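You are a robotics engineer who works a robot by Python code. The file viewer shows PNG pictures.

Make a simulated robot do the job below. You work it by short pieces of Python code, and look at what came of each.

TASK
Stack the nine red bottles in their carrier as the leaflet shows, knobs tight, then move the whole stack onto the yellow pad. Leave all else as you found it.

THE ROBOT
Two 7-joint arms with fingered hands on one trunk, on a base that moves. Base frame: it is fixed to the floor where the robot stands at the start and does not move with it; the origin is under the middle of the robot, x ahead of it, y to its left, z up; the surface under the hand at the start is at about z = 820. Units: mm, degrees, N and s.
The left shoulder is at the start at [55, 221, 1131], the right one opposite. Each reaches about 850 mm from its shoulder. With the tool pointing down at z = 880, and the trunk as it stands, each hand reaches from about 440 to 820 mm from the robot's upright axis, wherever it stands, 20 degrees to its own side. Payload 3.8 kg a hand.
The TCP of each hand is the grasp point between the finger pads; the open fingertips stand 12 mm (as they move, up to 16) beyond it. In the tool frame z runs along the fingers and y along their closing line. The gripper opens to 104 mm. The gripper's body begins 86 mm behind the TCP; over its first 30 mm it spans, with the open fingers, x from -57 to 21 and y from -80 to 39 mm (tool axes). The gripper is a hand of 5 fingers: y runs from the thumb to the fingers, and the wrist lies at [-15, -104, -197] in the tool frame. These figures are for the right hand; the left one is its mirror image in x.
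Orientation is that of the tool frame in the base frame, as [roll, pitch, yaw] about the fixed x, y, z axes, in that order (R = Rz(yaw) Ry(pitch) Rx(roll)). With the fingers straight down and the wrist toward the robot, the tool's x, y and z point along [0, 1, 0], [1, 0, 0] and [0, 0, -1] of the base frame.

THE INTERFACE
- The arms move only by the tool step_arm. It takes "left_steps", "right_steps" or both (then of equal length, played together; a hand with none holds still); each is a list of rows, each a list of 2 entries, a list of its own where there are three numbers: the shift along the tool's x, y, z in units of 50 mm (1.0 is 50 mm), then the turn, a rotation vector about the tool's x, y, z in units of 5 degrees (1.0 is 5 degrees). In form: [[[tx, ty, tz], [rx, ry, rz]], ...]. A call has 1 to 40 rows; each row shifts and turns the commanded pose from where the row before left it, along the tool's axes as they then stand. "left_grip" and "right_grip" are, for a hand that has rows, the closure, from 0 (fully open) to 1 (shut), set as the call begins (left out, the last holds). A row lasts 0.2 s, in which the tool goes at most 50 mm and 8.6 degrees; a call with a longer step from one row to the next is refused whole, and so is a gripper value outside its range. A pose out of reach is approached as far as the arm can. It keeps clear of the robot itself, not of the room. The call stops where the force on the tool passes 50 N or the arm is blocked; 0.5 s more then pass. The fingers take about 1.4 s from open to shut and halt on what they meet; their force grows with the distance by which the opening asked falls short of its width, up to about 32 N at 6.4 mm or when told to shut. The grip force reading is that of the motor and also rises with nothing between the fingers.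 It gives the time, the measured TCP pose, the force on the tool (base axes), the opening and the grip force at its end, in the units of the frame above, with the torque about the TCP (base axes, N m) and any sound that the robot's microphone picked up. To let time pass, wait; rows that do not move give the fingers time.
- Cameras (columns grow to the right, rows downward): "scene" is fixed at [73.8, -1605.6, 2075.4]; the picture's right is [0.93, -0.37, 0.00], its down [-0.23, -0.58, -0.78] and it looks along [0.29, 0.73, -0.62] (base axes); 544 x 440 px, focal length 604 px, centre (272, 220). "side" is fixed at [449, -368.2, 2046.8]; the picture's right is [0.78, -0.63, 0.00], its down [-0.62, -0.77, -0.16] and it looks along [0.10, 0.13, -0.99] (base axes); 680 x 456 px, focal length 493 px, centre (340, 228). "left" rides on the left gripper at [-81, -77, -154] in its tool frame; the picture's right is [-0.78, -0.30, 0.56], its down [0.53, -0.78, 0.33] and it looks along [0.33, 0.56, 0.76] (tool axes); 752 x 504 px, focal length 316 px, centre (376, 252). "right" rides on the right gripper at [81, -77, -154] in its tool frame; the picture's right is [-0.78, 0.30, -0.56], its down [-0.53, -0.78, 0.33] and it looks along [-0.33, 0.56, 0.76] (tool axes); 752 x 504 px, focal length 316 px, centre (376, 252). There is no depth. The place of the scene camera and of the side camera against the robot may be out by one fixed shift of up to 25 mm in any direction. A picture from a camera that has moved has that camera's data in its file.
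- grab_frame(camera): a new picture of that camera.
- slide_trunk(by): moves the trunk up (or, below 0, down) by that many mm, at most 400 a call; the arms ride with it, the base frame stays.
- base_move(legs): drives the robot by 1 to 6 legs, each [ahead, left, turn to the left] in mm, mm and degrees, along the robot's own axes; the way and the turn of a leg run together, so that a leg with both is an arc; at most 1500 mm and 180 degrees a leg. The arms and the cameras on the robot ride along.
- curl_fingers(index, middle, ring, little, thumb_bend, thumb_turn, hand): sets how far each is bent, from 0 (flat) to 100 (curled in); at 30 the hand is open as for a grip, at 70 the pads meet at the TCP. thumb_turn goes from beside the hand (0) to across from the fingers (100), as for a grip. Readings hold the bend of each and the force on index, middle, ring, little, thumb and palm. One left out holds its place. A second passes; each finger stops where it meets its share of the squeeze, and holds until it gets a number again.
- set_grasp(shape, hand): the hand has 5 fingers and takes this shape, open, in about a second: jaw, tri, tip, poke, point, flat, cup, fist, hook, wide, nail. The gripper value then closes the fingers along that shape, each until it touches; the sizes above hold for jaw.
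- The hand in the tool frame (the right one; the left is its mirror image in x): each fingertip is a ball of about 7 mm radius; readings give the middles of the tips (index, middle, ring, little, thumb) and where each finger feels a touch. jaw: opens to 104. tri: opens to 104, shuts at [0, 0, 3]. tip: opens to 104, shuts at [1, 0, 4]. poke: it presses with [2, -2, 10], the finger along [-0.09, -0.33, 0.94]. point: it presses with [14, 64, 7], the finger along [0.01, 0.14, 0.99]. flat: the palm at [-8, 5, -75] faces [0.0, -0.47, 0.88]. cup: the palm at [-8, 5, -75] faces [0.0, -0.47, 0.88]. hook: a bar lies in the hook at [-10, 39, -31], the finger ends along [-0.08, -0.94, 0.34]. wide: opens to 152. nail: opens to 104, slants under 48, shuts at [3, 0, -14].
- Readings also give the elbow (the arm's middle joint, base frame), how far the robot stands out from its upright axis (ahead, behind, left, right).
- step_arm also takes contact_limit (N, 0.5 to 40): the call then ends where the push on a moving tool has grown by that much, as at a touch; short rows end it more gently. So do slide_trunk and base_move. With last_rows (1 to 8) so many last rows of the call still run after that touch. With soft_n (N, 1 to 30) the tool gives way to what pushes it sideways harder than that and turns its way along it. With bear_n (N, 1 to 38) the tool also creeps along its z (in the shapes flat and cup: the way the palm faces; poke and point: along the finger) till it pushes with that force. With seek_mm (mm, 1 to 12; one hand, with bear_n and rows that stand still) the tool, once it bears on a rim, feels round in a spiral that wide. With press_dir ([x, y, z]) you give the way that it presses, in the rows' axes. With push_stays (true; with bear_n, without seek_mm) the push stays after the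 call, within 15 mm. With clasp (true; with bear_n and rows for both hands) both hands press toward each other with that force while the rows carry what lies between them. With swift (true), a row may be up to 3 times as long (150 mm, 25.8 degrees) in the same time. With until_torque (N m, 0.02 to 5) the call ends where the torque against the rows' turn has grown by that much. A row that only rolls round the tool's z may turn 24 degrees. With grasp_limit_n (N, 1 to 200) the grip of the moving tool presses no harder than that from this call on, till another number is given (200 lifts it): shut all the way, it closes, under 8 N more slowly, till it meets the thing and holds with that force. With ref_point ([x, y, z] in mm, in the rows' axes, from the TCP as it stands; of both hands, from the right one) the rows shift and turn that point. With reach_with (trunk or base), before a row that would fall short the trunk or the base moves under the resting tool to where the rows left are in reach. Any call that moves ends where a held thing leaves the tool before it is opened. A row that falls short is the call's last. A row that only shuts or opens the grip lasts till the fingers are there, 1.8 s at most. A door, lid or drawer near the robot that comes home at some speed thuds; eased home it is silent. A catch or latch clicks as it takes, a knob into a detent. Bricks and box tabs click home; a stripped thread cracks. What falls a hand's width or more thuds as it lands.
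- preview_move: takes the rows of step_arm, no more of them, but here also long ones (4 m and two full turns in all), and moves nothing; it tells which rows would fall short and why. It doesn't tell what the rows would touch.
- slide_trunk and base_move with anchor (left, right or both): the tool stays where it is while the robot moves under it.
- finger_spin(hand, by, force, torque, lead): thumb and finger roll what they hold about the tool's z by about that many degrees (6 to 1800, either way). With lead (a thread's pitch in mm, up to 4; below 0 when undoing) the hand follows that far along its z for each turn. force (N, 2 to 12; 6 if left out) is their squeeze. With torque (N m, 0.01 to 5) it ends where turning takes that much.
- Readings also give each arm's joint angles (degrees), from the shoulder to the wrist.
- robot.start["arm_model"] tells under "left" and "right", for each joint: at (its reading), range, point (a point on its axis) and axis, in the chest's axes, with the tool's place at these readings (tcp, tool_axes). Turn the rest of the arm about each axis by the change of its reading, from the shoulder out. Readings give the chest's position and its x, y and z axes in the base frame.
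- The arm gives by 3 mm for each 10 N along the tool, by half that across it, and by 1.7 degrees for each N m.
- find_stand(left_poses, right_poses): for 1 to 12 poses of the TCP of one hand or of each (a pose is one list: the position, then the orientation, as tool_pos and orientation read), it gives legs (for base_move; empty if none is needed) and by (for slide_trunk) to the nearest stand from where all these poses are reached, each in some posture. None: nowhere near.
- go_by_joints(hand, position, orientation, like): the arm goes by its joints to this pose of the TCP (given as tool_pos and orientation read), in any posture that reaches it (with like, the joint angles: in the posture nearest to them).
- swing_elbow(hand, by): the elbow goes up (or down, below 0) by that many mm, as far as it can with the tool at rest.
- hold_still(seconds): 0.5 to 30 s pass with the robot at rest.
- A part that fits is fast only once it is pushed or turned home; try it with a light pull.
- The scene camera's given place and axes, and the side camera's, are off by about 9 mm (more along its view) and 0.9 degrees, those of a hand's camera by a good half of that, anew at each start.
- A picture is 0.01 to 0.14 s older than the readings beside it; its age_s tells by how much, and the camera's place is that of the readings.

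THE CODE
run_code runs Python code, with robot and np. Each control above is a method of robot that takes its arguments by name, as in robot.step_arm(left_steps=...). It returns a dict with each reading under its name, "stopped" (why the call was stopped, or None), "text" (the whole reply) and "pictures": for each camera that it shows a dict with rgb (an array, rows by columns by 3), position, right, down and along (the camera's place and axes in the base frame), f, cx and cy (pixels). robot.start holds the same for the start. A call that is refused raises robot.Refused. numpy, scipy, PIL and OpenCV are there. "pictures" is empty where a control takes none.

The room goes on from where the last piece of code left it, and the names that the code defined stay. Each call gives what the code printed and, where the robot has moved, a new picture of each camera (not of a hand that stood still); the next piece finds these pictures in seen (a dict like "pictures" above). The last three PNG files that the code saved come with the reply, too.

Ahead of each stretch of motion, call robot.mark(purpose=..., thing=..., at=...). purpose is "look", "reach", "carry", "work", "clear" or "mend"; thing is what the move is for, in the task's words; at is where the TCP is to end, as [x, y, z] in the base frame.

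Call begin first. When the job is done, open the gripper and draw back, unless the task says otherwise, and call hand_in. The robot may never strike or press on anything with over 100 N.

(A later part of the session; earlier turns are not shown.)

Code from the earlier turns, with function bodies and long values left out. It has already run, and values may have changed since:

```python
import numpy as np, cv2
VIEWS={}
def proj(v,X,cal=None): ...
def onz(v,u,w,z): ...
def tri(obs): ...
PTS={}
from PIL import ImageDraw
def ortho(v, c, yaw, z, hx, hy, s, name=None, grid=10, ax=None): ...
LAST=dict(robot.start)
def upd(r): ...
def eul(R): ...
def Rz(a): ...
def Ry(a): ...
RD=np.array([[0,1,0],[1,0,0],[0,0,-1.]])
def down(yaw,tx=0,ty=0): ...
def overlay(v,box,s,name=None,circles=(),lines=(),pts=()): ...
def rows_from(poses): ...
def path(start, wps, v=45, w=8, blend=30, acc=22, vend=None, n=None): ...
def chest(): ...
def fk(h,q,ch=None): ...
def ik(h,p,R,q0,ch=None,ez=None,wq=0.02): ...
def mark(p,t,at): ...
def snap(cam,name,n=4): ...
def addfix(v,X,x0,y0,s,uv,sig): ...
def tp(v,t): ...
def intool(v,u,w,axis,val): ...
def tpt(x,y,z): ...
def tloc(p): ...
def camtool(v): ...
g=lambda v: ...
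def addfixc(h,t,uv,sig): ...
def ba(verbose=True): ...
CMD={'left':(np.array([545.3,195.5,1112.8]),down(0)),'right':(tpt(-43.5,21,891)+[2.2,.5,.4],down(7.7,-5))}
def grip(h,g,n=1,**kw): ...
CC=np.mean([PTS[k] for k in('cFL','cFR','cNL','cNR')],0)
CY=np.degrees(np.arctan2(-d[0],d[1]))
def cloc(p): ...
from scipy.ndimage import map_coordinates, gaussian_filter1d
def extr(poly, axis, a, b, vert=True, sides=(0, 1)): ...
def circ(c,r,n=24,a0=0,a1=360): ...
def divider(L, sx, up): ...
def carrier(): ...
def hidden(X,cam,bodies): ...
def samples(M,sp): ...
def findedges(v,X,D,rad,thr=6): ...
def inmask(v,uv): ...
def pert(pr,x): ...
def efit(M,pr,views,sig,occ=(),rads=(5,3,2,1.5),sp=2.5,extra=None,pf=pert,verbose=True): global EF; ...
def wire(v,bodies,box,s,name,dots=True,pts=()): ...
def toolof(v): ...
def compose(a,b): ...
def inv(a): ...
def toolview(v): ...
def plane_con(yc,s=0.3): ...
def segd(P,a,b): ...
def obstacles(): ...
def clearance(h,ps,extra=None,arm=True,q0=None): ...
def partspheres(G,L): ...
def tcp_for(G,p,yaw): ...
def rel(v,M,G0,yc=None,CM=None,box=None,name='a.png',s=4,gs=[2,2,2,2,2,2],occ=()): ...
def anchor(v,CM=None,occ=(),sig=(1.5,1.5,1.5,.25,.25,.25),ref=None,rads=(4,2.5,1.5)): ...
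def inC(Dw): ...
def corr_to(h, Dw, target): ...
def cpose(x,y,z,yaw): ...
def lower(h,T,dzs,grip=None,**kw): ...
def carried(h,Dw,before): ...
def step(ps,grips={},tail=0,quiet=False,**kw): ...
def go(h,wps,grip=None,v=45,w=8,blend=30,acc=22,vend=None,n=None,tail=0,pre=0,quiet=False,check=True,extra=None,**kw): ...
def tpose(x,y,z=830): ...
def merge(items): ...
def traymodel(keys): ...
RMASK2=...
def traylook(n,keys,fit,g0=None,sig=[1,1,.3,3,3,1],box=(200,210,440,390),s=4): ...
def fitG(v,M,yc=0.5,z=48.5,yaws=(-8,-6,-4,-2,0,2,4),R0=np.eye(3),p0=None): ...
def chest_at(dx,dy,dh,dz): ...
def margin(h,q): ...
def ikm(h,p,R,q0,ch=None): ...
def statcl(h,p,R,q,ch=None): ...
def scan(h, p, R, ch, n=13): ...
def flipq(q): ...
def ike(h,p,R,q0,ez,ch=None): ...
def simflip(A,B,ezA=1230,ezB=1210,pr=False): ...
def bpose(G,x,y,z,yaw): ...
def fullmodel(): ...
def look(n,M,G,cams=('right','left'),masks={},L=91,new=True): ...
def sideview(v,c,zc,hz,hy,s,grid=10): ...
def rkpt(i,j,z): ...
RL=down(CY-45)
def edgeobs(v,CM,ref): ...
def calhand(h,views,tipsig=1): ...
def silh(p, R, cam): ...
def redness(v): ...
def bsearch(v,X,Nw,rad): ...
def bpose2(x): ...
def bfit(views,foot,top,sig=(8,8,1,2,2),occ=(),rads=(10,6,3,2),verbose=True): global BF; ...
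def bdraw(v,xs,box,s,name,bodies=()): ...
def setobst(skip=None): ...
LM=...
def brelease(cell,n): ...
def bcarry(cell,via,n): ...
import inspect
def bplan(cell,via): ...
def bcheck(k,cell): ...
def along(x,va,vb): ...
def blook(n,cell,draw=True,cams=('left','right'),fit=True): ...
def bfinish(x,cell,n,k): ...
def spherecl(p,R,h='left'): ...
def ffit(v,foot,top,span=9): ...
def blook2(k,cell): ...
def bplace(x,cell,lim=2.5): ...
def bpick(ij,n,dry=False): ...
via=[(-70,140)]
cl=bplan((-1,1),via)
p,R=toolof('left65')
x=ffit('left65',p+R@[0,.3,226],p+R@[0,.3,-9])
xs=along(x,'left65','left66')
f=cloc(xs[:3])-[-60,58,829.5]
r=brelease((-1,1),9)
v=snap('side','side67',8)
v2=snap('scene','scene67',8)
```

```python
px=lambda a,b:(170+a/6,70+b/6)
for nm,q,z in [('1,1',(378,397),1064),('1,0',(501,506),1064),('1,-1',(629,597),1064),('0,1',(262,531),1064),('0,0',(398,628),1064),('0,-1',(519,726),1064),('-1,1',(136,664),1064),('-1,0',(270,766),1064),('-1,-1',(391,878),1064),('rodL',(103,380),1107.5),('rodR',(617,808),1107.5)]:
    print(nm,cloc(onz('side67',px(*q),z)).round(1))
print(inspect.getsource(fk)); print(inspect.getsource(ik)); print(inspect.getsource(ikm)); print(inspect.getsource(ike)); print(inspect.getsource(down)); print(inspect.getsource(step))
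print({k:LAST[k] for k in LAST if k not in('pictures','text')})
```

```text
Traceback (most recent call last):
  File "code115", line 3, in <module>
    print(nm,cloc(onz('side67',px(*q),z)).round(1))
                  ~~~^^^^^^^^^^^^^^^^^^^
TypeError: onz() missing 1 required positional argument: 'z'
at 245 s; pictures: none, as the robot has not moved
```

```python
for nm,q,z in [('1,1',(378,397),1064),('1,0',(501,506),1064),('1,-1',(629,597),1064),('0,1',(262,531),1064),('0,0',(398,628),1064),('0,-1',(519,726),1064),('-1,1',(136,664),1064),('-1,0',(270,766),1064),('-1,-1',(391,878),1064),('rodL',(103,380),1107.5),('rodR',(617,808),1107.5)]:
    print(nm,cloc(onz('side67',*px(*q),z)).round(1))
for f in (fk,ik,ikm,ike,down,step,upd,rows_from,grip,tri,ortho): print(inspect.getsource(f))
print({k:LAST[k] for k in LAST if k not in('pictures','text')})
```

```text
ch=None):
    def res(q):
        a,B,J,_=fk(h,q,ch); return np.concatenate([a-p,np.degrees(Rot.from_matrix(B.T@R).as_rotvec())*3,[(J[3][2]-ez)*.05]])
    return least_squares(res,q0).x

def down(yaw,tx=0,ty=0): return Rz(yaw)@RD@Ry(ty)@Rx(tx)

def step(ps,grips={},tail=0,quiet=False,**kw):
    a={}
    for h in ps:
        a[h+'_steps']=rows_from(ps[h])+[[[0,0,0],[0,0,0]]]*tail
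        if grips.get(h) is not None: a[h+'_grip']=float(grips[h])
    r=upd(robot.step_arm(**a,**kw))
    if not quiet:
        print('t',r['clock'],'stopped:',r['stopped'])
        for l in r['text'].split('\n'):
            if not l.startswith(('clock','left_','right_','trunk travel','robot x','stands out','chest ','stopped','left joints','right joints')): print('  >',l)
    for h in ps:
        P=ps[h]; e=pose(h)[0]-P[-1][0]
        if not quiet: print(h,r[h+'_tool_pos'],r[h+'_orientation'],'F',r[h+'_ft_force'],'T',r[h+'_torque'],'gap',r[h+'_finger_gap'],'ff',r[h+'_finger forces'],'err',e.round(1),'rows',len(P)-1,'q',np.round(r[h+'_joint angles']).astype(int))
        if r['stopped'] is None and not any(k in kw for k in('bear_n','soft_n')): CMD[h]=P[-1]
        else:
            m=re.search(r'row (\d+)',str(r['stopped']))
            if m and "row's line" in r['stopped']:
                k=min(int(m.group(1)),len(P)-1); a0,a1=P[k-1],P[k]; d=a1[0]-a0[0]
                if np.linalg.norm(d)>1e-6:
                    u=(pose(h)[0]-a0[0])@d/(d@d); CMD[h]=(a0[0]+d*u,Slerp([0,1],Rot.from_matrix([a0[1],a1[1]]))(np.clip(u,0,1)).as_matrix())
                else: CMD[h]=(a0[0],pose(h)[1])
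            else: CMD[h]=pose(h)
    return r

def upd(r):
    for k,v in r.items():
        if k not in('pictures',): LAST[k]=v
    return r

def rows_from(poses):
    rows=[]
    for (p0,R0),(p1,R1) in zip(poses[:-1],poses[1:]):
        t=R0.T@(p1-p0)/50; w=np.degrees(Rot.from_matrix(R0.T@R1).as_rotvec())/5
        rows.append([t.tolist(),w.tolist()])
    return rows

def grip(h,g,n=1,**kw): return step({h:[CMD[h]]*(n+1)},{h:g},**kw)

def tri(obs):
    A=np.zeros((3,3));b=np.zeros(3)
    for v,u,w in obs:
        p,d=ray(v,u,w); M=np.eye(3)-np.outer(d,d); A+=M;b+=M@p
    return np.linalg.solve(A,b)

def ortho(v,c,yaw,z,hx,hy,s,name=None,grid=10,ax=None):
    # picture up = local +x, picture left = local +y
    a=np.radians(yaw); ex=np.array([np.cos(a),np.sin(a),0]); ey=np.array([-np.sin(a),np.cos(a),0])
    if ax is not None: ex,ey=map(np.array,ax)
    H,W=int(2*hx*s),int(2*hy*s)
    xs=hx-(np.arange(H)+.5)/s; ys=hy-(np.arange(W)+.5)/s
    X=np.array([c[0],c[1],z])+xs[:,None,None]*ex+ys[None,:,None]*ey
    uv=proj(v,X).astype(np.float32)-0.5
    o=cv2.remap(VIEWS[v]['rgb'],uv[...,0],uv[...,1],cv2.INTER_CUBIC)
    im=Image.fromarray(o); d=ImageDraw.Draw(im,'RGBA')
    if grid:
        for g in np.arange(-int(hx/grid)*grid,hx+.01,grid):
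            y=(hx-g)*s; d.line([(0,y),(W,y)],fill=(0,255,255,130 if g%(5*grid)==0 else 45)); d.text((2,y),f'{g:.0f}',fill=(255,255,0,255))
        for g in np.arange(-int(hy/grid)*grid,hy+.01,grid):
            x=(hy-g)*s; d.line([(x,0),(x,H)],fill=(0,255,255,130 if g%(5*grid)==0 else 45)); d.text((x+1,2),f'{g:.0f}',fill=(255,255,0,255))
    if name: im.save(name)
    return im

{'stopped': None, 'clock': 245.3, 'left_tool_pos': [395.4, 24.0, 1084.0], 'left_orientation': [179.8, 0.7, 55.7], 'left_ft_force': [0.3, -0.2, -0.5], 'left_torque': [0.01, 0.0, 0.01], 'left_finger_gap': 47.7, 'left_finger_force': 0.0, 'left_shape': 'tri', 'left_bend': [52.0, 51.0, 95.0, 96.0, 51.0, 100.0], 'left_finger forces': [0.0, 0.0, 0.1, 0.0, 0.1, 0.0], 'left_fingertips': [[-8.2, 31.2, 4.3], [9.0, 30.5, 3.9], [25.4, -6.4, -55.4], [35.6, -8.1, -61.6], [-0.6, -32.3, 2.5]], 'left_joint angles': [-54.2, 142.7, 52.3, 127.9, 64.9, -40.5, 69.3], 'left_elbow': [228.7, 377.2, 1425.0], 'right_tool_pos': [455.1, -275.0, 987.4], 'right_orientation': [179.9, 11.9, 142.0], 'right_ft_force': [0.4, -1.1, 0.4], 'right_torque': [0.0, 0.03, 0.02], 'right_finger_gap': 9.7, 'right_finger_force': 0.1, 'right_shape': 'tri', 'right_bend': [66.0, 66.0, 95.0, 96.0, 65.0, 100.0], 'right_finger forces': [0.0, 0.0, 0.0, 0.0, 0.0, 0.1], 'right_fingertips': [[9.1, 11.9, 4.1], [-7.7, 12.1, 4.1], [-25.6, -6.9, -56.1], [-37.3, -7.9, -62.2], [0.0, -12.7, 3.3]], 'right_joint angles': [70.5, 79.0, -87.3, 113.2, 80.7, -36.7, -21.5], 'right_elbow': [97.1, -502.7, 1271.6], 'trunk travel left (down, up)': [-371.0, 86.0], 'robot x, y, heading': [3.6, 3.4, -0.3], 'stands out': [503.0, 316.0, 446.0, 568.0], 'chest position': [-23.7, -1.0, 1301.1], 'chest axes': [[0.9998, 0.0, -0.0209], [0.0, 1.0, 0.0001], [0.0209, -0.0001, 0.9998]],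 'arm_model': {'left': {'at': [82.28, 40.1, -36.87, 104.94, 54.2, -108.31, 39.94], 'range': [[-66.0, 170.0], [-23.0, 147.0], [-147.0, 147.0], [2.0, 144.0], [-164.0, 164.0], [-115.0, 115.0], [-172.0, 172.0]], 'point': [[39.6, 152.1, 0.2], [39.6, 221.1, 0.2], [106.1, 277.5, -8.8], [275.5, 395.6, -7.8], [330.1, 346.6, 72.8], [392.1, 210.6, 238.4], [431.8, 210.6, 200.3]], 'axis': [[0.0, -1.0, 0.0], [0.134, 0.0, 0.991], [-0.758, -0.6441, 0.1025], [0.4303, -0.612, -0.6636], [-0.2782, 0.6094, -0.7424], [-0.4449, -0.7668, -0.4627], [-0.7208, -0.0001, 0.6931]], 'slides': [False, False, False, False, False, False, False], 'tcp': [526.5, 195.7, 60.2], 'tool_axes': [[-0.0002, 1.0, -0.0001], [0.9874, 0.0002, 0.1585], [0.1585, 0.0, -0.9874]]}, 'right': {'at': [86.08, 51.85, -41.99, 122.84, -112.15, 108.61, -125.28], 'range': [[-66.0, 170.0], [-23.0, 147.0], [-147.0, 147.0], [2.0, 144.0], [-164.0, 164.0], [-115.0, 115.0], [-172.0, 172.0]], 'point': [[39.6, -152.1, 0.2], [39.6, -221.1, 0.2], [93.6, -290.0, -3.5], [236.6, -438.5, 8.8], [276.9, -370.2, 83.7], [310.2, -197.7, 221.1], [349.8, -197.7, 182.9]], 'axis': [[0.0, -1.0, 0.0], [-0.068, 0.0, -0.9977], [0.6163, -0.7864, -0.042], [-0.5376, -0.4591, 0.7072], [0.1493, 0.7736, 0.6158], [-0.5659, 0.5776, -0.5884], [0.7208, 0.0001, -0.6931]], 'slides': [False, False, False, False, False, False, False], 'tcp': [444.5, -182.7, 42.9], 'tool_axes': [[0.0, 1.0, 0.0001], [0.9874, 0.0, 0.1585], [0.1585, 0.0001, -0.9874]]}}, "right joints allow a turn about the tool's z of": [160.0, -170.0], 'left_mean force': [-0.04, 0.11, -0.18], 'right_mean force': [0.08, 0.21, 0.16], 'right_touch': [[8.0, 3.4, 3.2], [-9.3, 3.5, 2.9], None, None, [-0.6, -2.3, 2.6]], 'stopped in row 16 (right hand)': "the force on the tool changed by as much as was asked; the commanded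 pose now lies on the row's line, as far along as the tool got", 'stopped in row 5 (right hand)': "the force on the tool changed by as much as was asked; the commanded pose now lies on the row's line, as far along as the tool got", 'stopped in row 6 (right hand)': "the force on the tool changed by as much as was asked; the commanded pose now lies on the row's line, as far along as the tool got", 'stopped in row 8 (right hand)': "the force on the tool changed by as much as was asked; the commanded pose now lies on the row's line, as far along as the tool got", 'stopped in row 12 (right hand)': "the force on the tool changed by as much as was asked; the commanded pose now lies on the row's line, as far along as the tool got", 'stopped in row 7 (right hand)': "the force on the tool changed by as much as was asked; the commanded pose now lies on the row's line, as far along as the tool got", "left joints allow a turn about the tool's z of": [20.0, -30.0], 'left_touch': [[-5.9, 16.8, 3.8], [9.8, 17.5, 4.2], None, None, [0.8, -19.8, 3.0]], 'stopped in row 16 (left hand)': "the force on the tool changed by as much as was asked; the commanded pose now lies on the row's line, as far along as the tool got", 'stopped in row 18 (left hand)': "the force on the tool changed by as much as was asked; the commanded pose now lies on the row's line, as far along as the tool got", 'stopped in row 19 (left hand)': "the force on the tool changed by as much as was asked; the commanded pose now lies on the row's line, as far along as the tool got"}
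at 245 s; pictures: none, as the robot has not moved
```

```python
for nm,q,z in [('1,1',(378,397),1064),('1,0',(501,506),1064),('1,-1',(629,597),1064),('0,1',(262,531),1064),('0,0',(398,628),1064),('0,-1',(519,726),1064),('-1,1',(136,664),1064),('-1,0',(270,766),1064),('-1,-1',(391,878),1064),('rodL',(103,380),1107.5),('rodR',(617,808),1107.5)]:
    print(nm,cloc(onz('side67',*px(*q),z)).round(1))
```

```text
1,1 [  60.1   57.6 1064. ]
1,0 [  58.    -0.9 1064. ]
1,-1 [  61.9  -55.7 1064. ]
0,1 [  -1.2   55.7 1064. ]
0,0 [   3.1   -2.8 1064. ]
0,-1 [   3.9  -57.  1064. ]
-1,1 [ -63.4   56.8 1064. ]
-1,0 [ -60.5   -1.9 1064. ]
-1,-1 [ -62.9  -58.9 1064. ]
rodL [  -0.   113.2 1107.5]
rodR [   0.1 -111.6 1107.5]
at 245 s; pictures: none, as the robot has not moved
```

```python
def radial(v,c,z,r0,angs,rad=4,chan=None):
    img=VIEWS[v]['rgb'].astype(np.float32); s=np.arange(r0-rad,r0+rad+.01,.1); out=[]
    for a in angs:
        d=np.array([np.cos(a),np.sin(a),0]); X=np.array([c[0],c[1],z])+s[:,None]*d; uv=proj(v,X)
        pr=np.stack([map_coordinates(img[...,k],[uv[:,1]-.5,uv[:,0]-.5],order=1,mode='nearest') for k in range(3)],1)
        g=np.linalg.norm(gaussian_filter1d(pr,6,axis=0,order=1),axis=1); i=g.argmax(); out.append((s[i],g[i]))
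    return np.array(out)
im=ortho('side67',CC,CY,1064,100,125,5,None,grid=0); d=ImageDraw.Draw(im)
for i in(-1,0,1):
    for j in(-1,0,1):
        a,b=(125-58*j)*5,(100-60*i)*5; d.ellipse([a-120,b-120,a+120,b+120],outline=(0,255,255))
im.save('a.png')
HPc=np.array([712.3,8.6,857.7]); im=ortho('side67',HPc,7.8,857.7,110,140,4,None,grid=0); d=ImageDraw.Draw(im)
for i in(-1,0,1):
    for j in(-1,0,1):
        a,b=(140-58*j)*4,(110-60*i)*4; d.ellipse([a-96,b-96,a+96,b+96],outline=(0,255,255))
im.save('b.png')
im=ortho('left61',CC,CY,1064,100,125,5,None,grid=0); d=ImageDraw.Draw(im)
for i in(-1,0,1):
    for j in(-1,0,1):
        a,b=(125-58*j)*5,(100-60*i)*5; d.ellipse([a-120,b-120,a+120,b+120],outline=(0,255,255))
im.save('c.png')
```

```text
at 245 s; pictures: a.png, b.png, c.png
```

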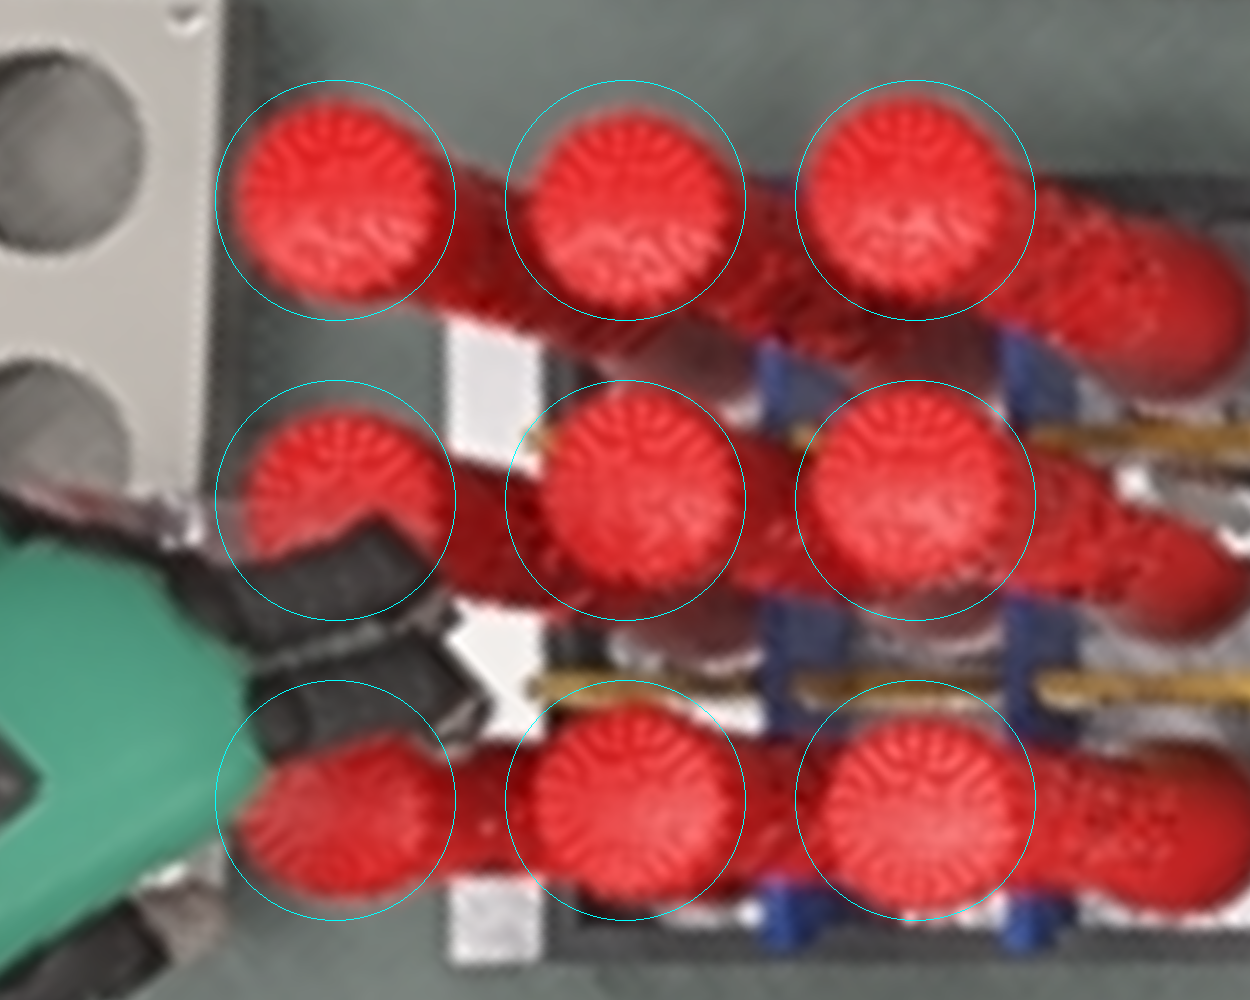

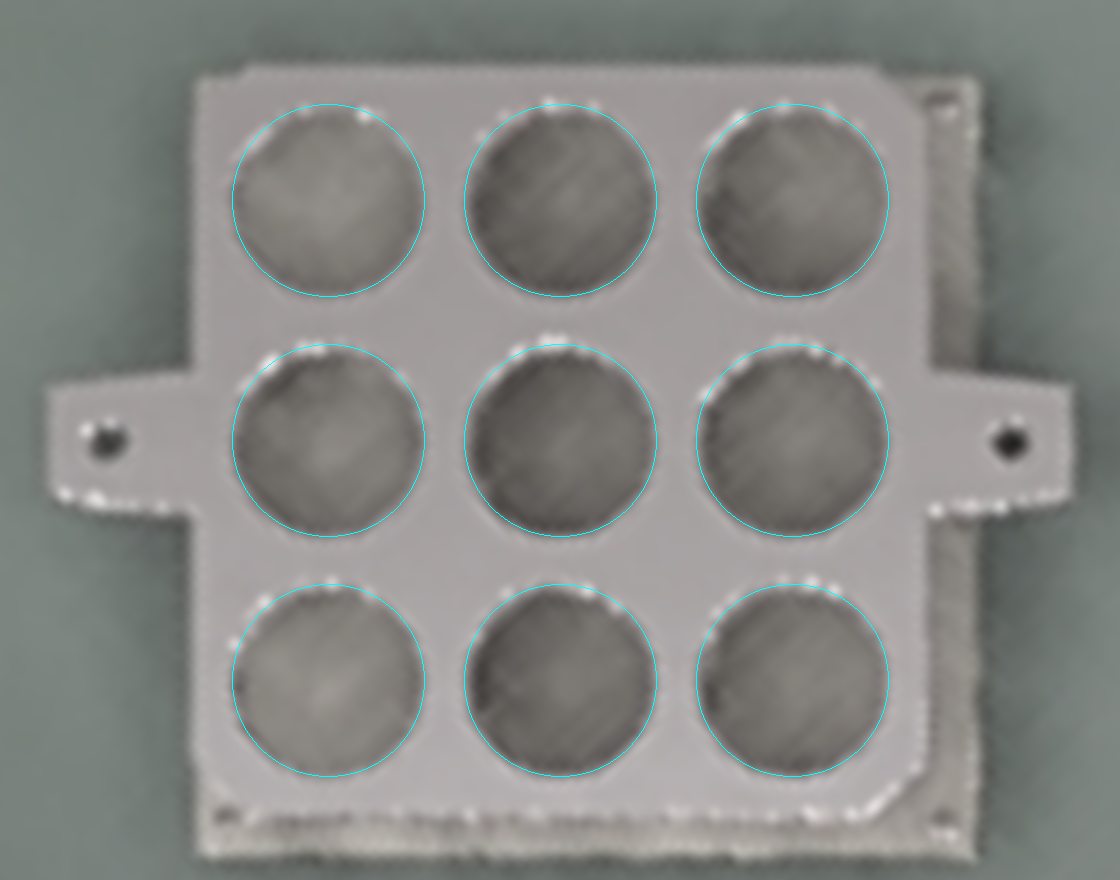

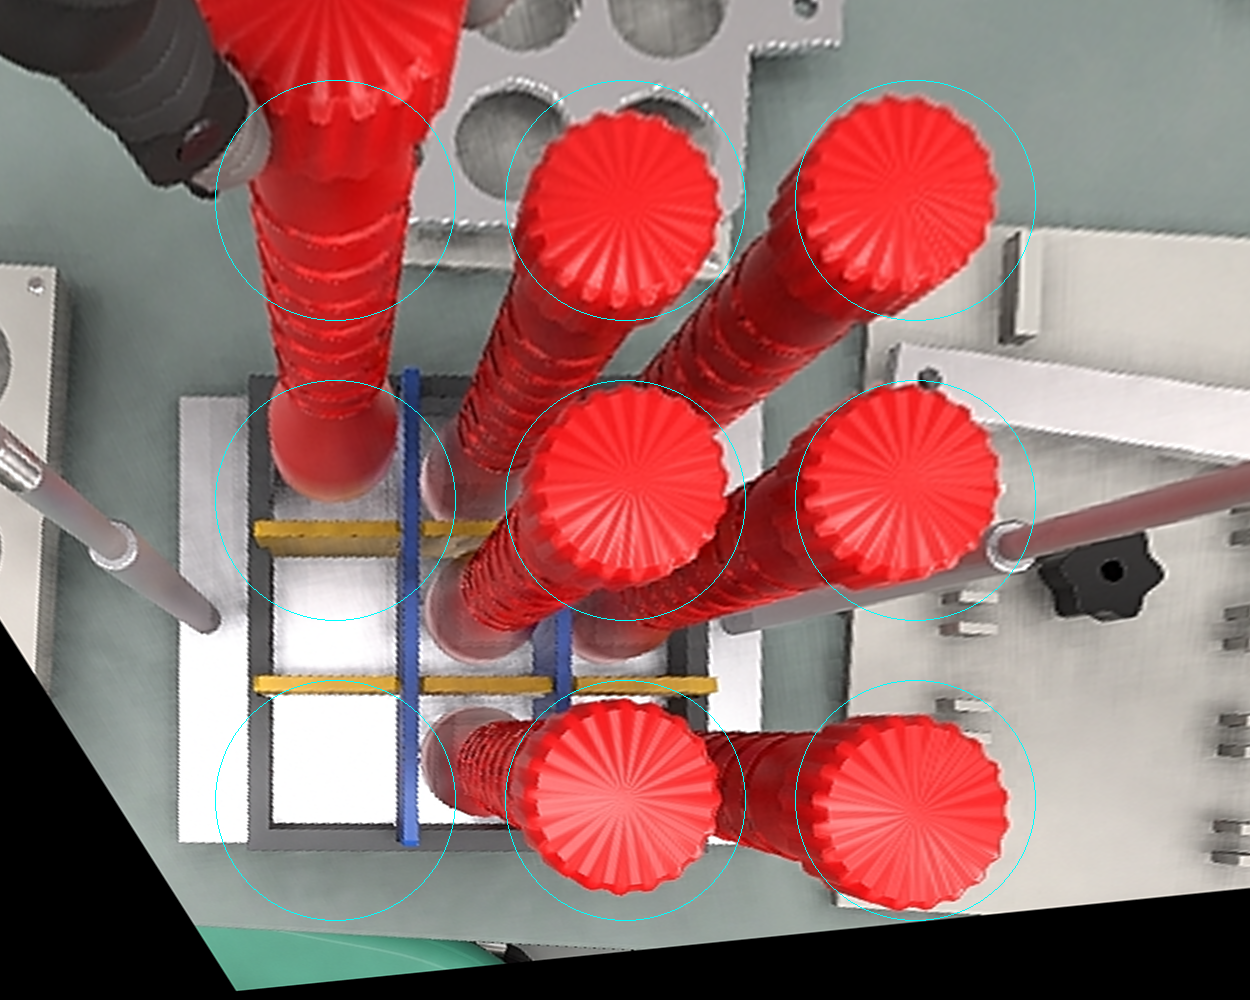

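```python
TH=35
def earposes(c,yaw,z,th=TH,lean=0,yp=117):
    out={}
    for h,s in(('left',1),('right',-1)):
        R=Rz(yaw)@Ry(-lean)@RD@Ry(-s*th); ball=np.array([c[0],c[1],z])+Rz(yaw)@[0,s*yp,0]; out[h]=(ball-R@[-s*1,0,4],R)
    return out
def chest_at(dz):
    p,R=chest(); u=-dz/160; return p+np.array([40*u,0,dz]),Ry(9.5*u)@R
Q0={'left':np.array([-50,120,50,110,70,-40,40.]),'right':np.array(LAST['right_joint angles'])}
Q1={'left':np.array([60,25,-50,100,50,-85,20.]),'right':np.array([60,25,-50,100,50,-85,20.])}
for dz in (0,-60,-120):
    ch=chest_at(dz); print('dz',dz)
    for nm,E in [('grasp',earposes(HPc,7.8,853)),('up',earposes(HPc,7.8,1125)),('hover',earposes(CC,CY,1125)),('seat',earposes(CC,CY,1012))]:
        for h in E:
            o=[]
            for Q in (Q0,Q1):
                q,e=ikm(h,*E[h],Q[h],ch); o.append((round(e,1),q.round().astype(int).tolist(),fk(h,q,ch)[2][3].round().astype(int).tolist()))
            print(' ',nm,h,*o)
```

```text
dz 0
  grasp left (np.float64(168.3), [-66, 147, 25, 91, -2, -11, 172], [258, 369, 1373]) (np.float64(6.6), [60, 6, -58, 11, 103, -26, -12], [276, 227, 1164])
  grasp right (np.float64(50.4), [64, 6, -80, 11, 131, -26, -27], [279, -223, 1170]) (np.float64(50.4), [62, 5, -57, 11, 106, -27, -25], [279, -223, 1170])
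  up left (np.float64(20.2), [-66, 147, 47, 73, 119, -17, 48], [260, 361, 1382]) (np.float64(0.0), [62, 22, -34, 63, 53, -62, 37], [269, 314, 1187])
  up right (np.float64(2.7), [87, 8, -68, 11, 106, -56, -5], [309, -234, 1291]) (np.float64(2.7), [85, 6, -41, 11, 79, -58, -5], [309, -234, 1291])
  hover left (np.float64(0.0), [-46, 121, 41, 133, 49, -36, 118], [152, 462, 1396]) (np.float64(0.0), [19, 29, -14, 133, 35, -87, 62], [124, 357, 1064])
  hover right (np.float64(0.0), [79, 69, -80, 112, 91, -42, 42], [147, -484, 1278]) (np.float64(0.0), [30, 40, -14, 112, 67, -76, 34], [151, -404, 1114])
  seat left (np.float64(0.0), [-58, 133, 30, 127, 10, -33, 154], [209, 424, 1385]) (np.float64(0.0), [6, 35, -20, 127, 28, -65, 61], [63, 380, 1059])
  seat right (np.float64(0.0), [67, 66, -84, 107, 84, -29, 38], [152, -476, 1243]) (np.float64(0.0), [19, 42, -20, 107, 65, -60, 26], [112, -410, 1097])
dz -60
  grasp left (np.float64(102.4), [-66, 147, 30, 86, -2, -9, 171], [278, 367, 1297]) (np.float64(0.0), [52, 17, -35, 48, 57, -39, 21], [254, 289, 1061])
  grasp right (np.float64(21.4), [72, 7, -77, 11, 125, -36, -22], [304, -230, 1132]) (np.float64(21.4), [71, 7, -63, 11, 111, -37, -21], [304, -230, 1132])
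  up left (np.float64(0.0), [-61, 147, 55, 68, 121, -30, 43], [273, 359, 1329]) (np.float64(0.0), [69, 23, -32, 68, 52, -70, 41], [289, 321, 1141])
  up right (np.float64(0.0), [94, 18, -72, 31, 103, -58, 9], [317, -286, 1242]) (np.float64(0.0), [85, 11, -32, 31, 66, -68, 8], [320, -264, 1213])
  hover left (np.float64(0.0), [-46, 113, 58, 136, 65, -47, 103], [145, 480, 1312]) (np.float64(0.0), [35, 33, -15, 136, 43, -95, 69], [179, 374, 1037])
  hover right (np.float64(0.0), [88, 71, -75, 115, 95, -50, 45], [155, -488, 1231]) (np.float64(0.0), [40, 39, -11, 115, 69, -86, 39], [188, -400, 1065])
  seat left (np.float64(0.0), [-46, 124, 34, 135, 30, -35, 134], [183, 454, 1330]) (np.float64(0.0), [11, 27, -13, 135, 29, -80, 57], [90, 349, 981])
  seat right (np.float64(0.0), [75, 70, -80, 114, 86, -36, 43], [151, -487, 1201]) (np.float64(0.0), [24, 39, -12, 114, 64, -72, 31], [133, -402, 1030])
dz -120
  grasp left (np.float64(41.7), [-66, 147, 38, 80, 34, -5, 132], [297, 364, 1222]) (np.float64(0.0), [53, 22, -33, 65, 50, -49, 33], [256, 317, 995])
  grasp right (np.float64(0.0), [78, 13, -66, 22, 107, -44, -10], [322, -262, 1086]) (np.float64(0.0), [73, 8, -29, 22, 71, -51, -10], [319, -249, 1073])
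  up left (np.float64(0.0), [-54, 144, 61, 71, 116, -38, 48], [274, 370, 1282]) (np.float64(0.0), [78, 23, -30, 71, 53, -77, 43], [311, 322, 1103])
  up right (np.float64(0.0), [102, 21, -72, 37, 102, -62, 16], [326, -303, 1204]) (np.float64(0.0), [91, 13, -31, 37, 65, -74, 14], [334, -274, 1166])
  hover left (np.float64(0.0), [-36, 111, 65, 135, 79, -54, 97], [147, 482, 1261]) (np.float64(0.0), [56, 45, -22, 135, 58, -95, 81], [223, 418, 1051])
  hover right (np.float64(0.0), [97, 70, -70, 116, 99, -58, 48], [170, -488, 1182]) (np.float64(0.0), [53, 38, -11, 116, 72, -93, 45], [229, -398, 1029])
  seat left (np.float64(0.0), [-46, 112, 52, 139, 51, -45, 112], [161, 483, 1236]) (np.float64(0.0), [24, 27, -11, 140, 34, -92, 61], [143, 346, 929])
  seat right (np.float64(0.0), [84, 73, -76, 119, 90, -43, 45], [155, -494, 1155]) (np.float64(0.0), [32, 37, -8, 119, 65, -82, 36], [167, -395, 972])
at 245 s; pictures: none, as the robot has not moved
```

```python
def jline(h,q0,q1,n=21):
    return [fk(h,q0+(q1-q0)*u)[:2] for u in np.linspace(0,1,n)]
def dev(ps):
    P=np.array([p for p,R in ps]); return segd(P,P[0],P[-1]).max(), P[:,2].min()-min(P[0,2],P[-1,2])
qn=np.array(LAST['left_joint angles']); EG=earposes(HPc,7.8,853); RLe=EG['left'][1]
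for A in ([395,24,1150],[400,120,1160],[420,200,1160],[450,250,1150]):
    qa,e=ikm('left',np.array(A,float),RL,qn)
    for B in ([660,150,1060],[620,200,1060],[650,160,1160]):
        for ez in (1150,1220,1290):
            qb=ike('left',np.array(B,float),RLe,np.array([62,22,-34,63,53,-62,37.]),ez); ps=jline('left',qa,qb); P=np.array([p for p,R in ps])
            print(A,qa.round().astype(int),B,qb.round().astype(int),np.round(dev(ps)),P[10].round())
ps=path(CMD['left'],[CMD['left'][0]+[0,0,60],(np.array([520,190,1140.]),down(-15,0,-15)),(np.array([660,150,1060.]),RLe)])
print(robot.preview_move(left_steps=rows_from(ps))['text'])
```

```text
[395, 24, 1150] [-51 138  61 127  80 -48  58] [660, 150, 1060] [ 51  30 -36  74  55 -56  39] [384. -15.] [ 530.  486. 1194.]
[395, 24, 1150] [-51 138  61 127  80 -48  58] [660, 150, 1060] [ 69  42 -69  74  73 -41  48] [349. -11.] [ 532.  456. 1169.]
[395, 24, 1150] [-51 138  61 127  80 -48  58] [660, 150, 1060] [  90   43 -104   74   92  -27   52] [323. -19.] [ 528.  428. 1135.]
[395, 24, 1150] [-51 138  61 127  80 -48  58] [620, 200, 1060] [ 44  42 -34  84  62 -56  39] [295.  -3.] [ 521.  441. 1199.]
[395, 24, 1150] [-51 138  61 127  80 -48  58] [620, 200, 1060] [ 63  53 -65  84  76 -41  47] [275.  -1.] [ 520.  426. 1182.]
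[395, 24, 1150] [-51 138  61 127  80 -48  58] [620, 200, 1060] [  90   55 -103   84   90  -27   50] [264.  -4.] [ 512.  416. 1155.]
[395, 24, 1150] [-51 138  61 127  80 -48  58] [650, 160, 1160] [ 52  21 -16  79  45 -76  35] [378. -28.] [ 514.  500. 1242.]
[395, 24, 1150] [-51 138  61 127  80 -48  58] [650, 160, 1160] [ 67  41 -50  79  68 -59  48] [324. -14.] [ 524.  452. 1221.]
[395, 24, 1150] [-51 138  61 127  80 -48  58] [650, 160, 1160] [ 87  47 -82  79  85 -45  52] [302. -17.] [ 523.  432. 1199.]
[400, 120, 1160] [-45 119  55 131  86 -49  37] [660, 150, 1060] [ 51  30 -36  74  55 -56  39] [305. -13.] [ 524.  438. 1146.]
[400, 120, 1160] [-45 119  55 131  86 -49  37] [660, 150, 1060] [ 69  42 -69  74  73 -41  48] [259. -11.] [ 527.  393. 1126.]
[400, 120, 1160] [-45 119  55 131  86 -49  37] [660, 150, 1060] [  90   43 -104   74   92  -27   52] [221. -19.] [ 527.  346. 1102.]
[400, 120, 1160] [-45 119  55 131  86 -49  37] [620, 200, 1060] [ 44  42 -34  84  62 -56  39] [240.  -2.] [ 509.  403. 1155.]
[400, 120, 1160] [-45 119  55 131  86 -49  37] [620, 200, 1060] [ 63  53 -65  84  76 -41  47] [208.  -0.] [ 511.  373. 1141.]
[400, 120, 1160] [-45 119  55 131  86 -49  37] [620, 200, 1060] [  90   55 -103   84   90  -27   50] [183.  -4.] [ 509.  342. 1121.]
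[400, 120, 1160] [-45 119  55 131  86 -49  37] [650, 160, 1160] [ 52  21 -16  79  45 -76  35] [317. -39.] [ 510.  458. 1191.]
[400, 120, 1160] [-45 119  55 131  86 -49  37] [650, 160, 1160] [ 67  41 -50  79  68 -59  48] [258. -27.] [ 519.  400. 1177.]
[400, 120, 1160] [-45 119  55 131  86 -49  37] [650, 160, 1160] [ 87  47 -82  79  85 -45  52] [224. -29.] [ 521.  363. 1161.]
[420, 200, 1160] [-46 105  55 126  92 -53  17] [660, 150, 1060] [ 51  30 -36  74  55 -56  39] [246. -22.] [ 514.  429. 1102.]
[420, 200, 1160] [-46 105  55 126  92 -53  17] [660, 150, 1060] [ 69  42 -69  74  73 -41  48] [199. -18.] [ 522.  376. 1091.]
[420, 200, 1160] [-46 105  55 126  92 -53  17] [660, 150, 1060] [  90   43 -104   74   92  -27   52] [157. -24.] [ 525.  317. 1074.]
[420, 200, 1160] [-46 105  55 126  92 -53  17] [620, 200, 1060] [ 44  42 -34  84  62 -56  39] [201.  -6.] [ 500.  401. 1118.]
[420, 200, 1160] [-46 105  55 126  92 -53  17] [620, 200, 1060] [ 63  53 -65  84  76 -41  47] [163.  -3.] [ 506.  362. 1109.]
[420, 200, 1160] [-46 105  55 126  92 -53  17] [620, 200, 1060] [  90   55 -103   84   90  -27   50] [130.  -7.] [ 508.  318. 1095.]
[420, 200, 1160] [-46 105  55 126  92 -53  17] [650, 160, 1160] [ 52  21 -16  79  45 -76  35] [261. -56.] [ 501.  450. 1145.]
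[420, 200, 1160] [-46 105  55 126  92 -53  17] [650, 160, 1160] [ 67  41 -50  79  68 -59  48] [203. -41.] [ 514.  388. 1141.]
[420, 200, 1160] [-46 105  55 126  92 -53  17] [650, 160, 1160] [ 87  47 -82  79  85 -45  52] [164. -41.] [ 520.  341. 1132.]
[450, 250, 1150] [-46 103  51 117  97 -52   4] [660, 150, 1060] [ 51  30 -36  74  55 -56  39] [217. -35.] [ 511.  445. 1075.]
[450, 250, 1150] [-46 103  51 117  97 -52   4] [660, 150, 1060] [ 69  42 -69  74  73 -41  48] [180. -29.] [ 522.  395. 1067.]
[450, 250, 1150] [-46 103  51 117  97 -52   4] [660, 150, 1060] [  90   43 -104   74   92  -27   52] [146. -35.] [ 527.  337. 1051.]
[450, 250, 1150] [-46 103  51 117  97 -52   4] [620, 200, 1060] [ 44  42 -34  84  62 -56  39] [184. -14.] [ 499.  420. 1094.]
[450, 250, 1150] [-46 103  51 117  97 -52   4] [620, 200, 1060] [ 63  53 -65  84  76 -41  47] [153. -10.] [ 507.  384. 1088.]
[450, 250, 1150] [-46 103  51 117  97 -52   4] [620, 200, 1060] [  90   55 -103   84   90  -27   50] [124. -14.] [ 512.  340. 1075.]
[450, 250, 1150] [-46 103  51 117  97 -52   4] [650, 160, 1160] [ 52  21 -16  79  45 -76  35] [221. -64.] [ 499.  462. 1116.]
[450, 250, 1150] [-46 103  51 117  97 -52   4] [650, 160, 1160] [ 67  41 -50  79  68 -59  48] [173. -47.] [ 515.  405. 1117.]
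[450, 250, 1150] [-46 103  51 117  97 -52   4] [650, 160, 1160] [ 87  47 -82  79  85 -45  52] [141. -47.] [ 523.  360. 1111.]
left hand would fall short: row 12 (row 12: joint 1, 2 at its end (1 is at the shoulder); short by 12.0 mm and 2.0 degrees; another posture of the arm reaches the last pose; with reach_with the robot looks for a place from which the rows are in reach)
left fingertips at the last pose, as now bent (base frame): [[692.0, 146.0, 1062.0], [690.0, 161.0, 1051.0], [646.0, 203.0, 1091.0], [644.0, 215.0, 1090.0], [629.0, 146.0, 1057.0]]
at 245 s; pictures: scene, side
```

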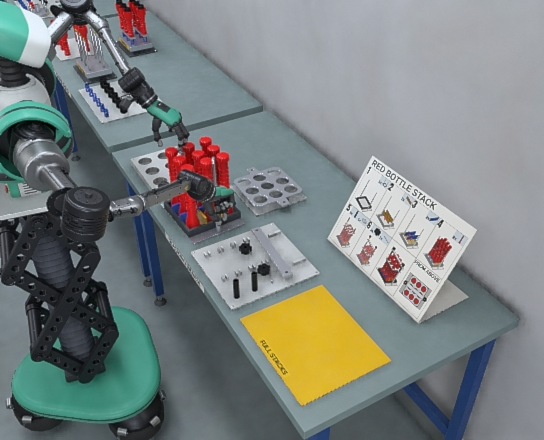

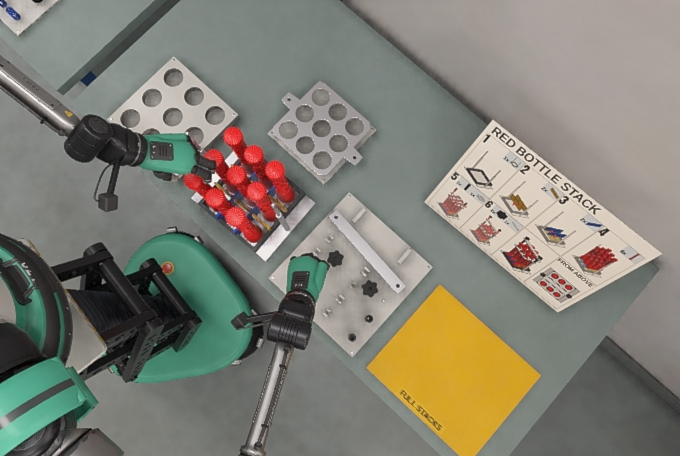

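```python
EG=earposes(HPc,7.8,853); RRe=EG['right'][1]
A=np.array([420,190,1155.]); BR=np.array([685,-135,1060.]); BL=np.array([655,160,1060.])
pl=path(CMD['left'],[CMD['left'][0]+[0,0,62],(A,down(CY-35,0,-8))],v=40,acc=14,blend=20)
pr=path(CMD['right'],[(np.array([590,-235,1045.]),down(30,0,12)),(BR,RRe)],v=46,acc=16,blend=60)
n=max(len(pl),len(pr))-1
pl=path(CMD['left'],[CMD['left'][0]+[0,0,62],(A,down(CY-35,0,-8))],v=40,acc=14,blend=20,n=n)
pr=path(CMD['right'],[(np.array([590,-235,1045.]),down(30,0,12)),(BR,RRe)],v=46,acc=16,blend=60,n=n)
print(n,clearance('left',pl),clearance('right',pr))
print(robot.preview_move(left_steps=rows_from(pl),right_steps=rows_from(pr))['text'])
qa,e=ikm('left',*pl[-1],qn); qb=ike('left',BL,RLe,np.array([90,43,-104,74,92,-27,52.]),1290); print(qa.round(),qb.round(),dev(jline('left',qa,qb)))
```

```text
11 {'rodL': (22, 6, 1), 'c00': (33, 0, 1), 'c-10': (19, 0, 0), 'c01': (23, 0, 1), 'c-11': (19, 0, 6)} {}
every row is in reach
left fingertips at the last pose, as now bent (base frame): [[445.0, 170.0, 1152.0], [452.0, 186.0, 1150.0], [427.0, 224.0, 1207.0], [431.0, 235.0, 1211.0], [391.0, 204.0, 1152.0]]
right fingertips at the last pose, as now bent (base frame): [[695.0, -124.0, 1065.0], [697.0, -138.0, 1055.0], [685.0, -188.0, 1094.0], [686.0, -202.0, 1092.0], [671.0, -135.0, 1060.0]]
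[-46. 105.  53. 126.  91. -51.  30.] [  90.   45. -104.   75.   92.  -27.   51.] (np.float64(155.6573869966074), np.float64(-21.804946904765984))
at 245 s; pictures: scene, side
```

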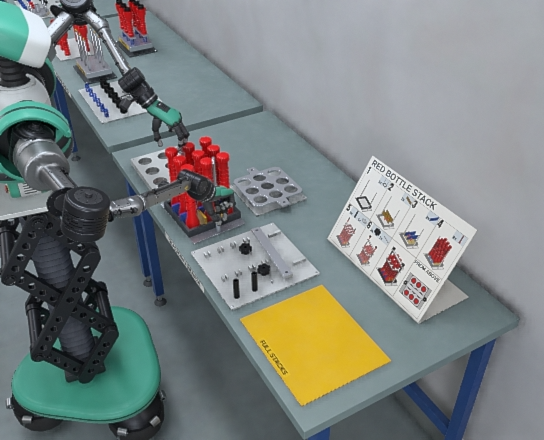

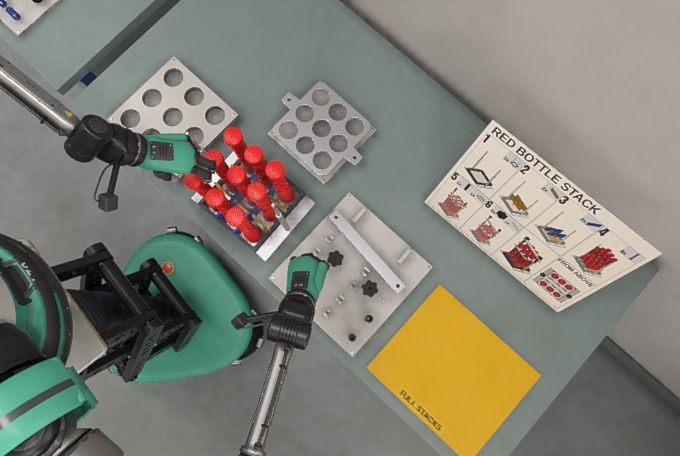

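```python
mark('reach','hole plate, by its two ears',EG['left'][0])
r=step({'left':pl,'right':pr},{'right':0.4})
assert r['stopped'] is None
qa=np.array(LAST['left_joint angles']); ps=jline('left',qa,qb); print(dev(ps))
cl=min(statcl('left',*fk('left',qa+(qb-qa)*u)[:2],qa+(qb-qa)*u) for u in np.linspace(0,1,21)); print(cl)
assert cl[0]>25 and dev(ps)[0]<190
r=upd(robot.go_by_joints(hand='left',position=BL.tolist(),orientation=list(map(float,eul(RLe))),like=qb.tolist()))
print(r['stopped'],r['clock'],r['left_tool_pos'],r['left_orientation'],r['left_joint angles'],r['left_elbow']); CMD['left']=(BL,RLe)
```

```text
t 247.9 stopped: None
left [420.9, 191.2, 1154.4] [-180.0, 7.9, 65.2] F [-0.2, 0.3, 0.5] T [-0.01, -0.05, 0.05] gap 47.4 ff [0.0, 0.1, 0.1, 0.0, 0.0, 0.1] err [ 0.9  1.2 -0.6] rows 11 q [-38 107  45 126  93 -49  29]
right [684.4, -133.8, 1062.6] [-180.0, -35.3, 98.1] F [-0.3, 0.5, 0.3] T [0.03, -0.02, 0.05] gap 62.3 ff [0.0, 0.1, 0.0, 0.1, 0.0, 0.0] err [-0.6  1.2  2.6] rows 11 q [ 77  30 -76  48 106 -46   8]
(np.float64(151.9882246695234), np.float64(-18.770949052923243))
(76, 'rodL', 0)
None 252.3 [655.1, 161.5, 1059.4] [-179.6, 34.9, 98.2] [90.9, 44.4, -104.2, 75.0, 92.5, -27.1, 50.7] [244.0, 404.8, 1293.4]
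at 252 s; pictures: scene, right, left, side
```

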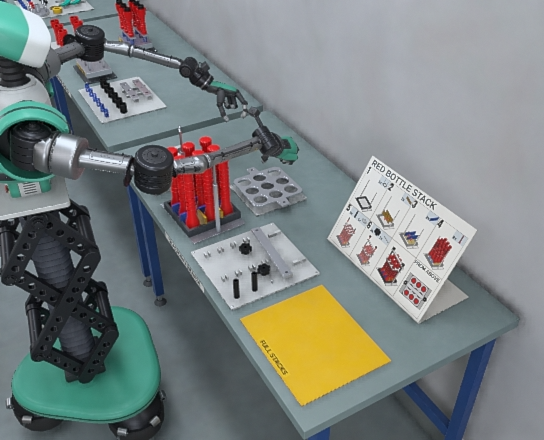

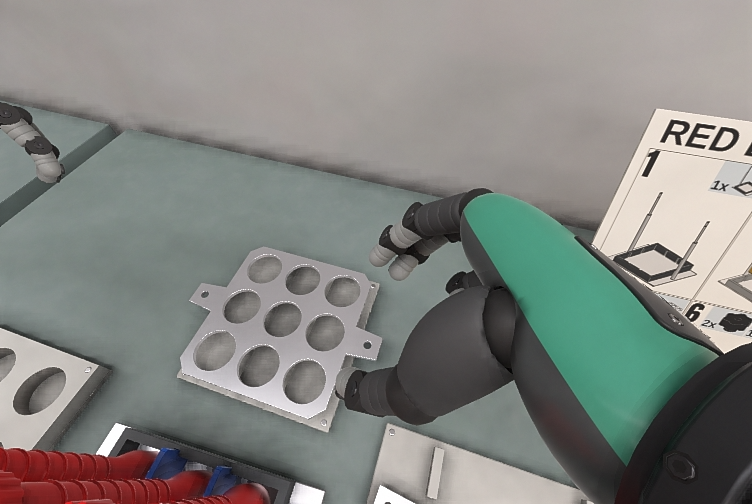

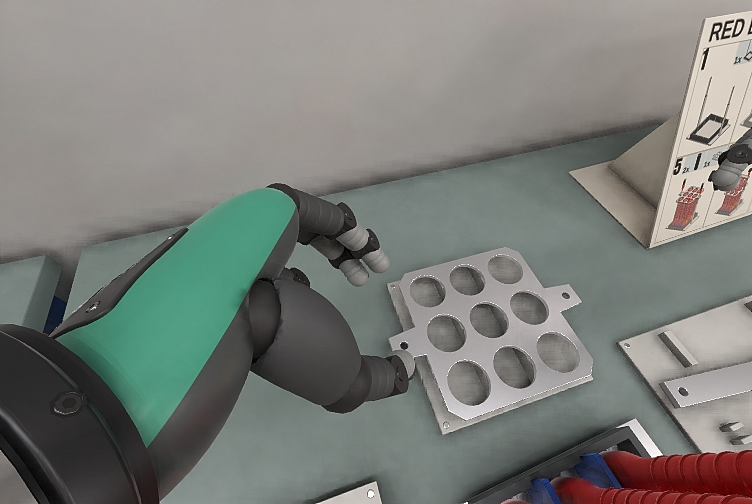

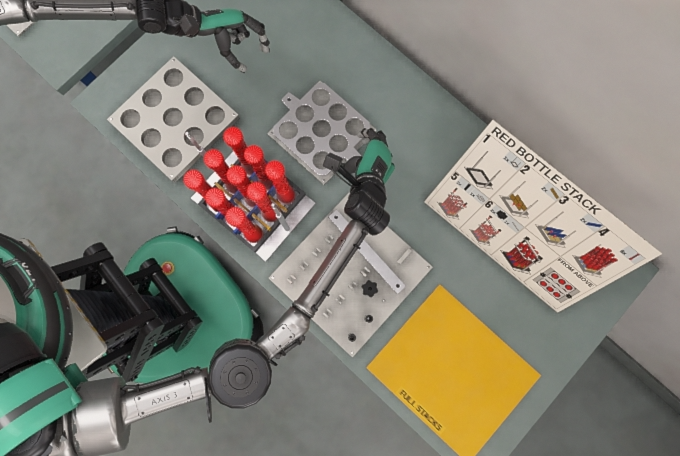

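```python
for c in('left','right'): v=snap(c,c+'68',4); VIEWS[v]['mask']=[LM] if c=='left' else [RMASK2]
snap('side','side68',6)
def platemodel(hx=94,hy=91.5,ch=14,e0=18,e1=13.5,ey=127.5,rh=24,rr=5.25,yr=112.5,t=5):
    q=[(hx,hy-ch),(hx-ch,hy),(e0,hy),(e1,ey)]; half=q+[(-a,b) for a,b in q[::-1]]; poly=half+[(-a,-b) for a,b in half]
    E=extr(poly,2,0,-t,vert=False,sides=(0,))
    for i in(-1,0,1):
        for j in(-1,0,1): E+=circ([60*i,58*j,0],rh,24)
    for s in(1,-1): E+=circ([0,s*yr,0],rr,12)
    return dict(E=E,B=[],minL=0,poly=poly)
PL=platemodel(); HP=(HPc.copy(),Rz(7.8))
for vs in (['left68'],['right68'],['left68','right68']):
    H=efit(PL,HP,vs,(4,4,4,.7,.7,1),rads=(5,3,2,1.5)); print(vs,H[0].round(1),np.round(eul(H[1]),2))
HP=H
wire('left68',[(PL,HP)],(370,230,620,450),5,'a.png'); wire('right68',[(PL,HP)],(160,230,410,450),5,'b.png')
im=ortho('side68',CC,CY,1064,100,125,5,None,grid=0); d=ImageDraw.Draw(im)
for i in(-1,0,1):
    for j in(-1,0,1):
        a,b=(125-58*j)*5,(100-60*i)*5; d.ellipse([a-120,b-120,a+120,b+120],outline=(0,255,255))
im.save('c.png')
```

```text
fit [ 0.34  1.88  0.42 -0.01 -0.04 -0.13] n 743 med px 0.14 sd [0.08 0.11 0.25 0.09 0.1  0.04]
['left68'] [712.6  10.5 858.1] [-0.01 -0.04  7.67]
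fit [-1.15 -1.41 -1.11  0.49  0.1   0.09] n 682 med px 0.18 sd [0.07 0.15 0.32 0.12 0.11 0.04]
['right68'] [711.2   7.2 856.6] [0.5  0.03 7.89]
fit [ 0.46  0.41 -2.59 -0.45 -0.54  0.17] n 1378 med px 0.51 sd [0.06 0.06 0.1  0.08 0.1  0.05]
['left68', 'right68'] [712.8   9.  855.1] [-0.52 -0.48  7.97]
at 252 s; pictures: a.png, b.png, c.png
```

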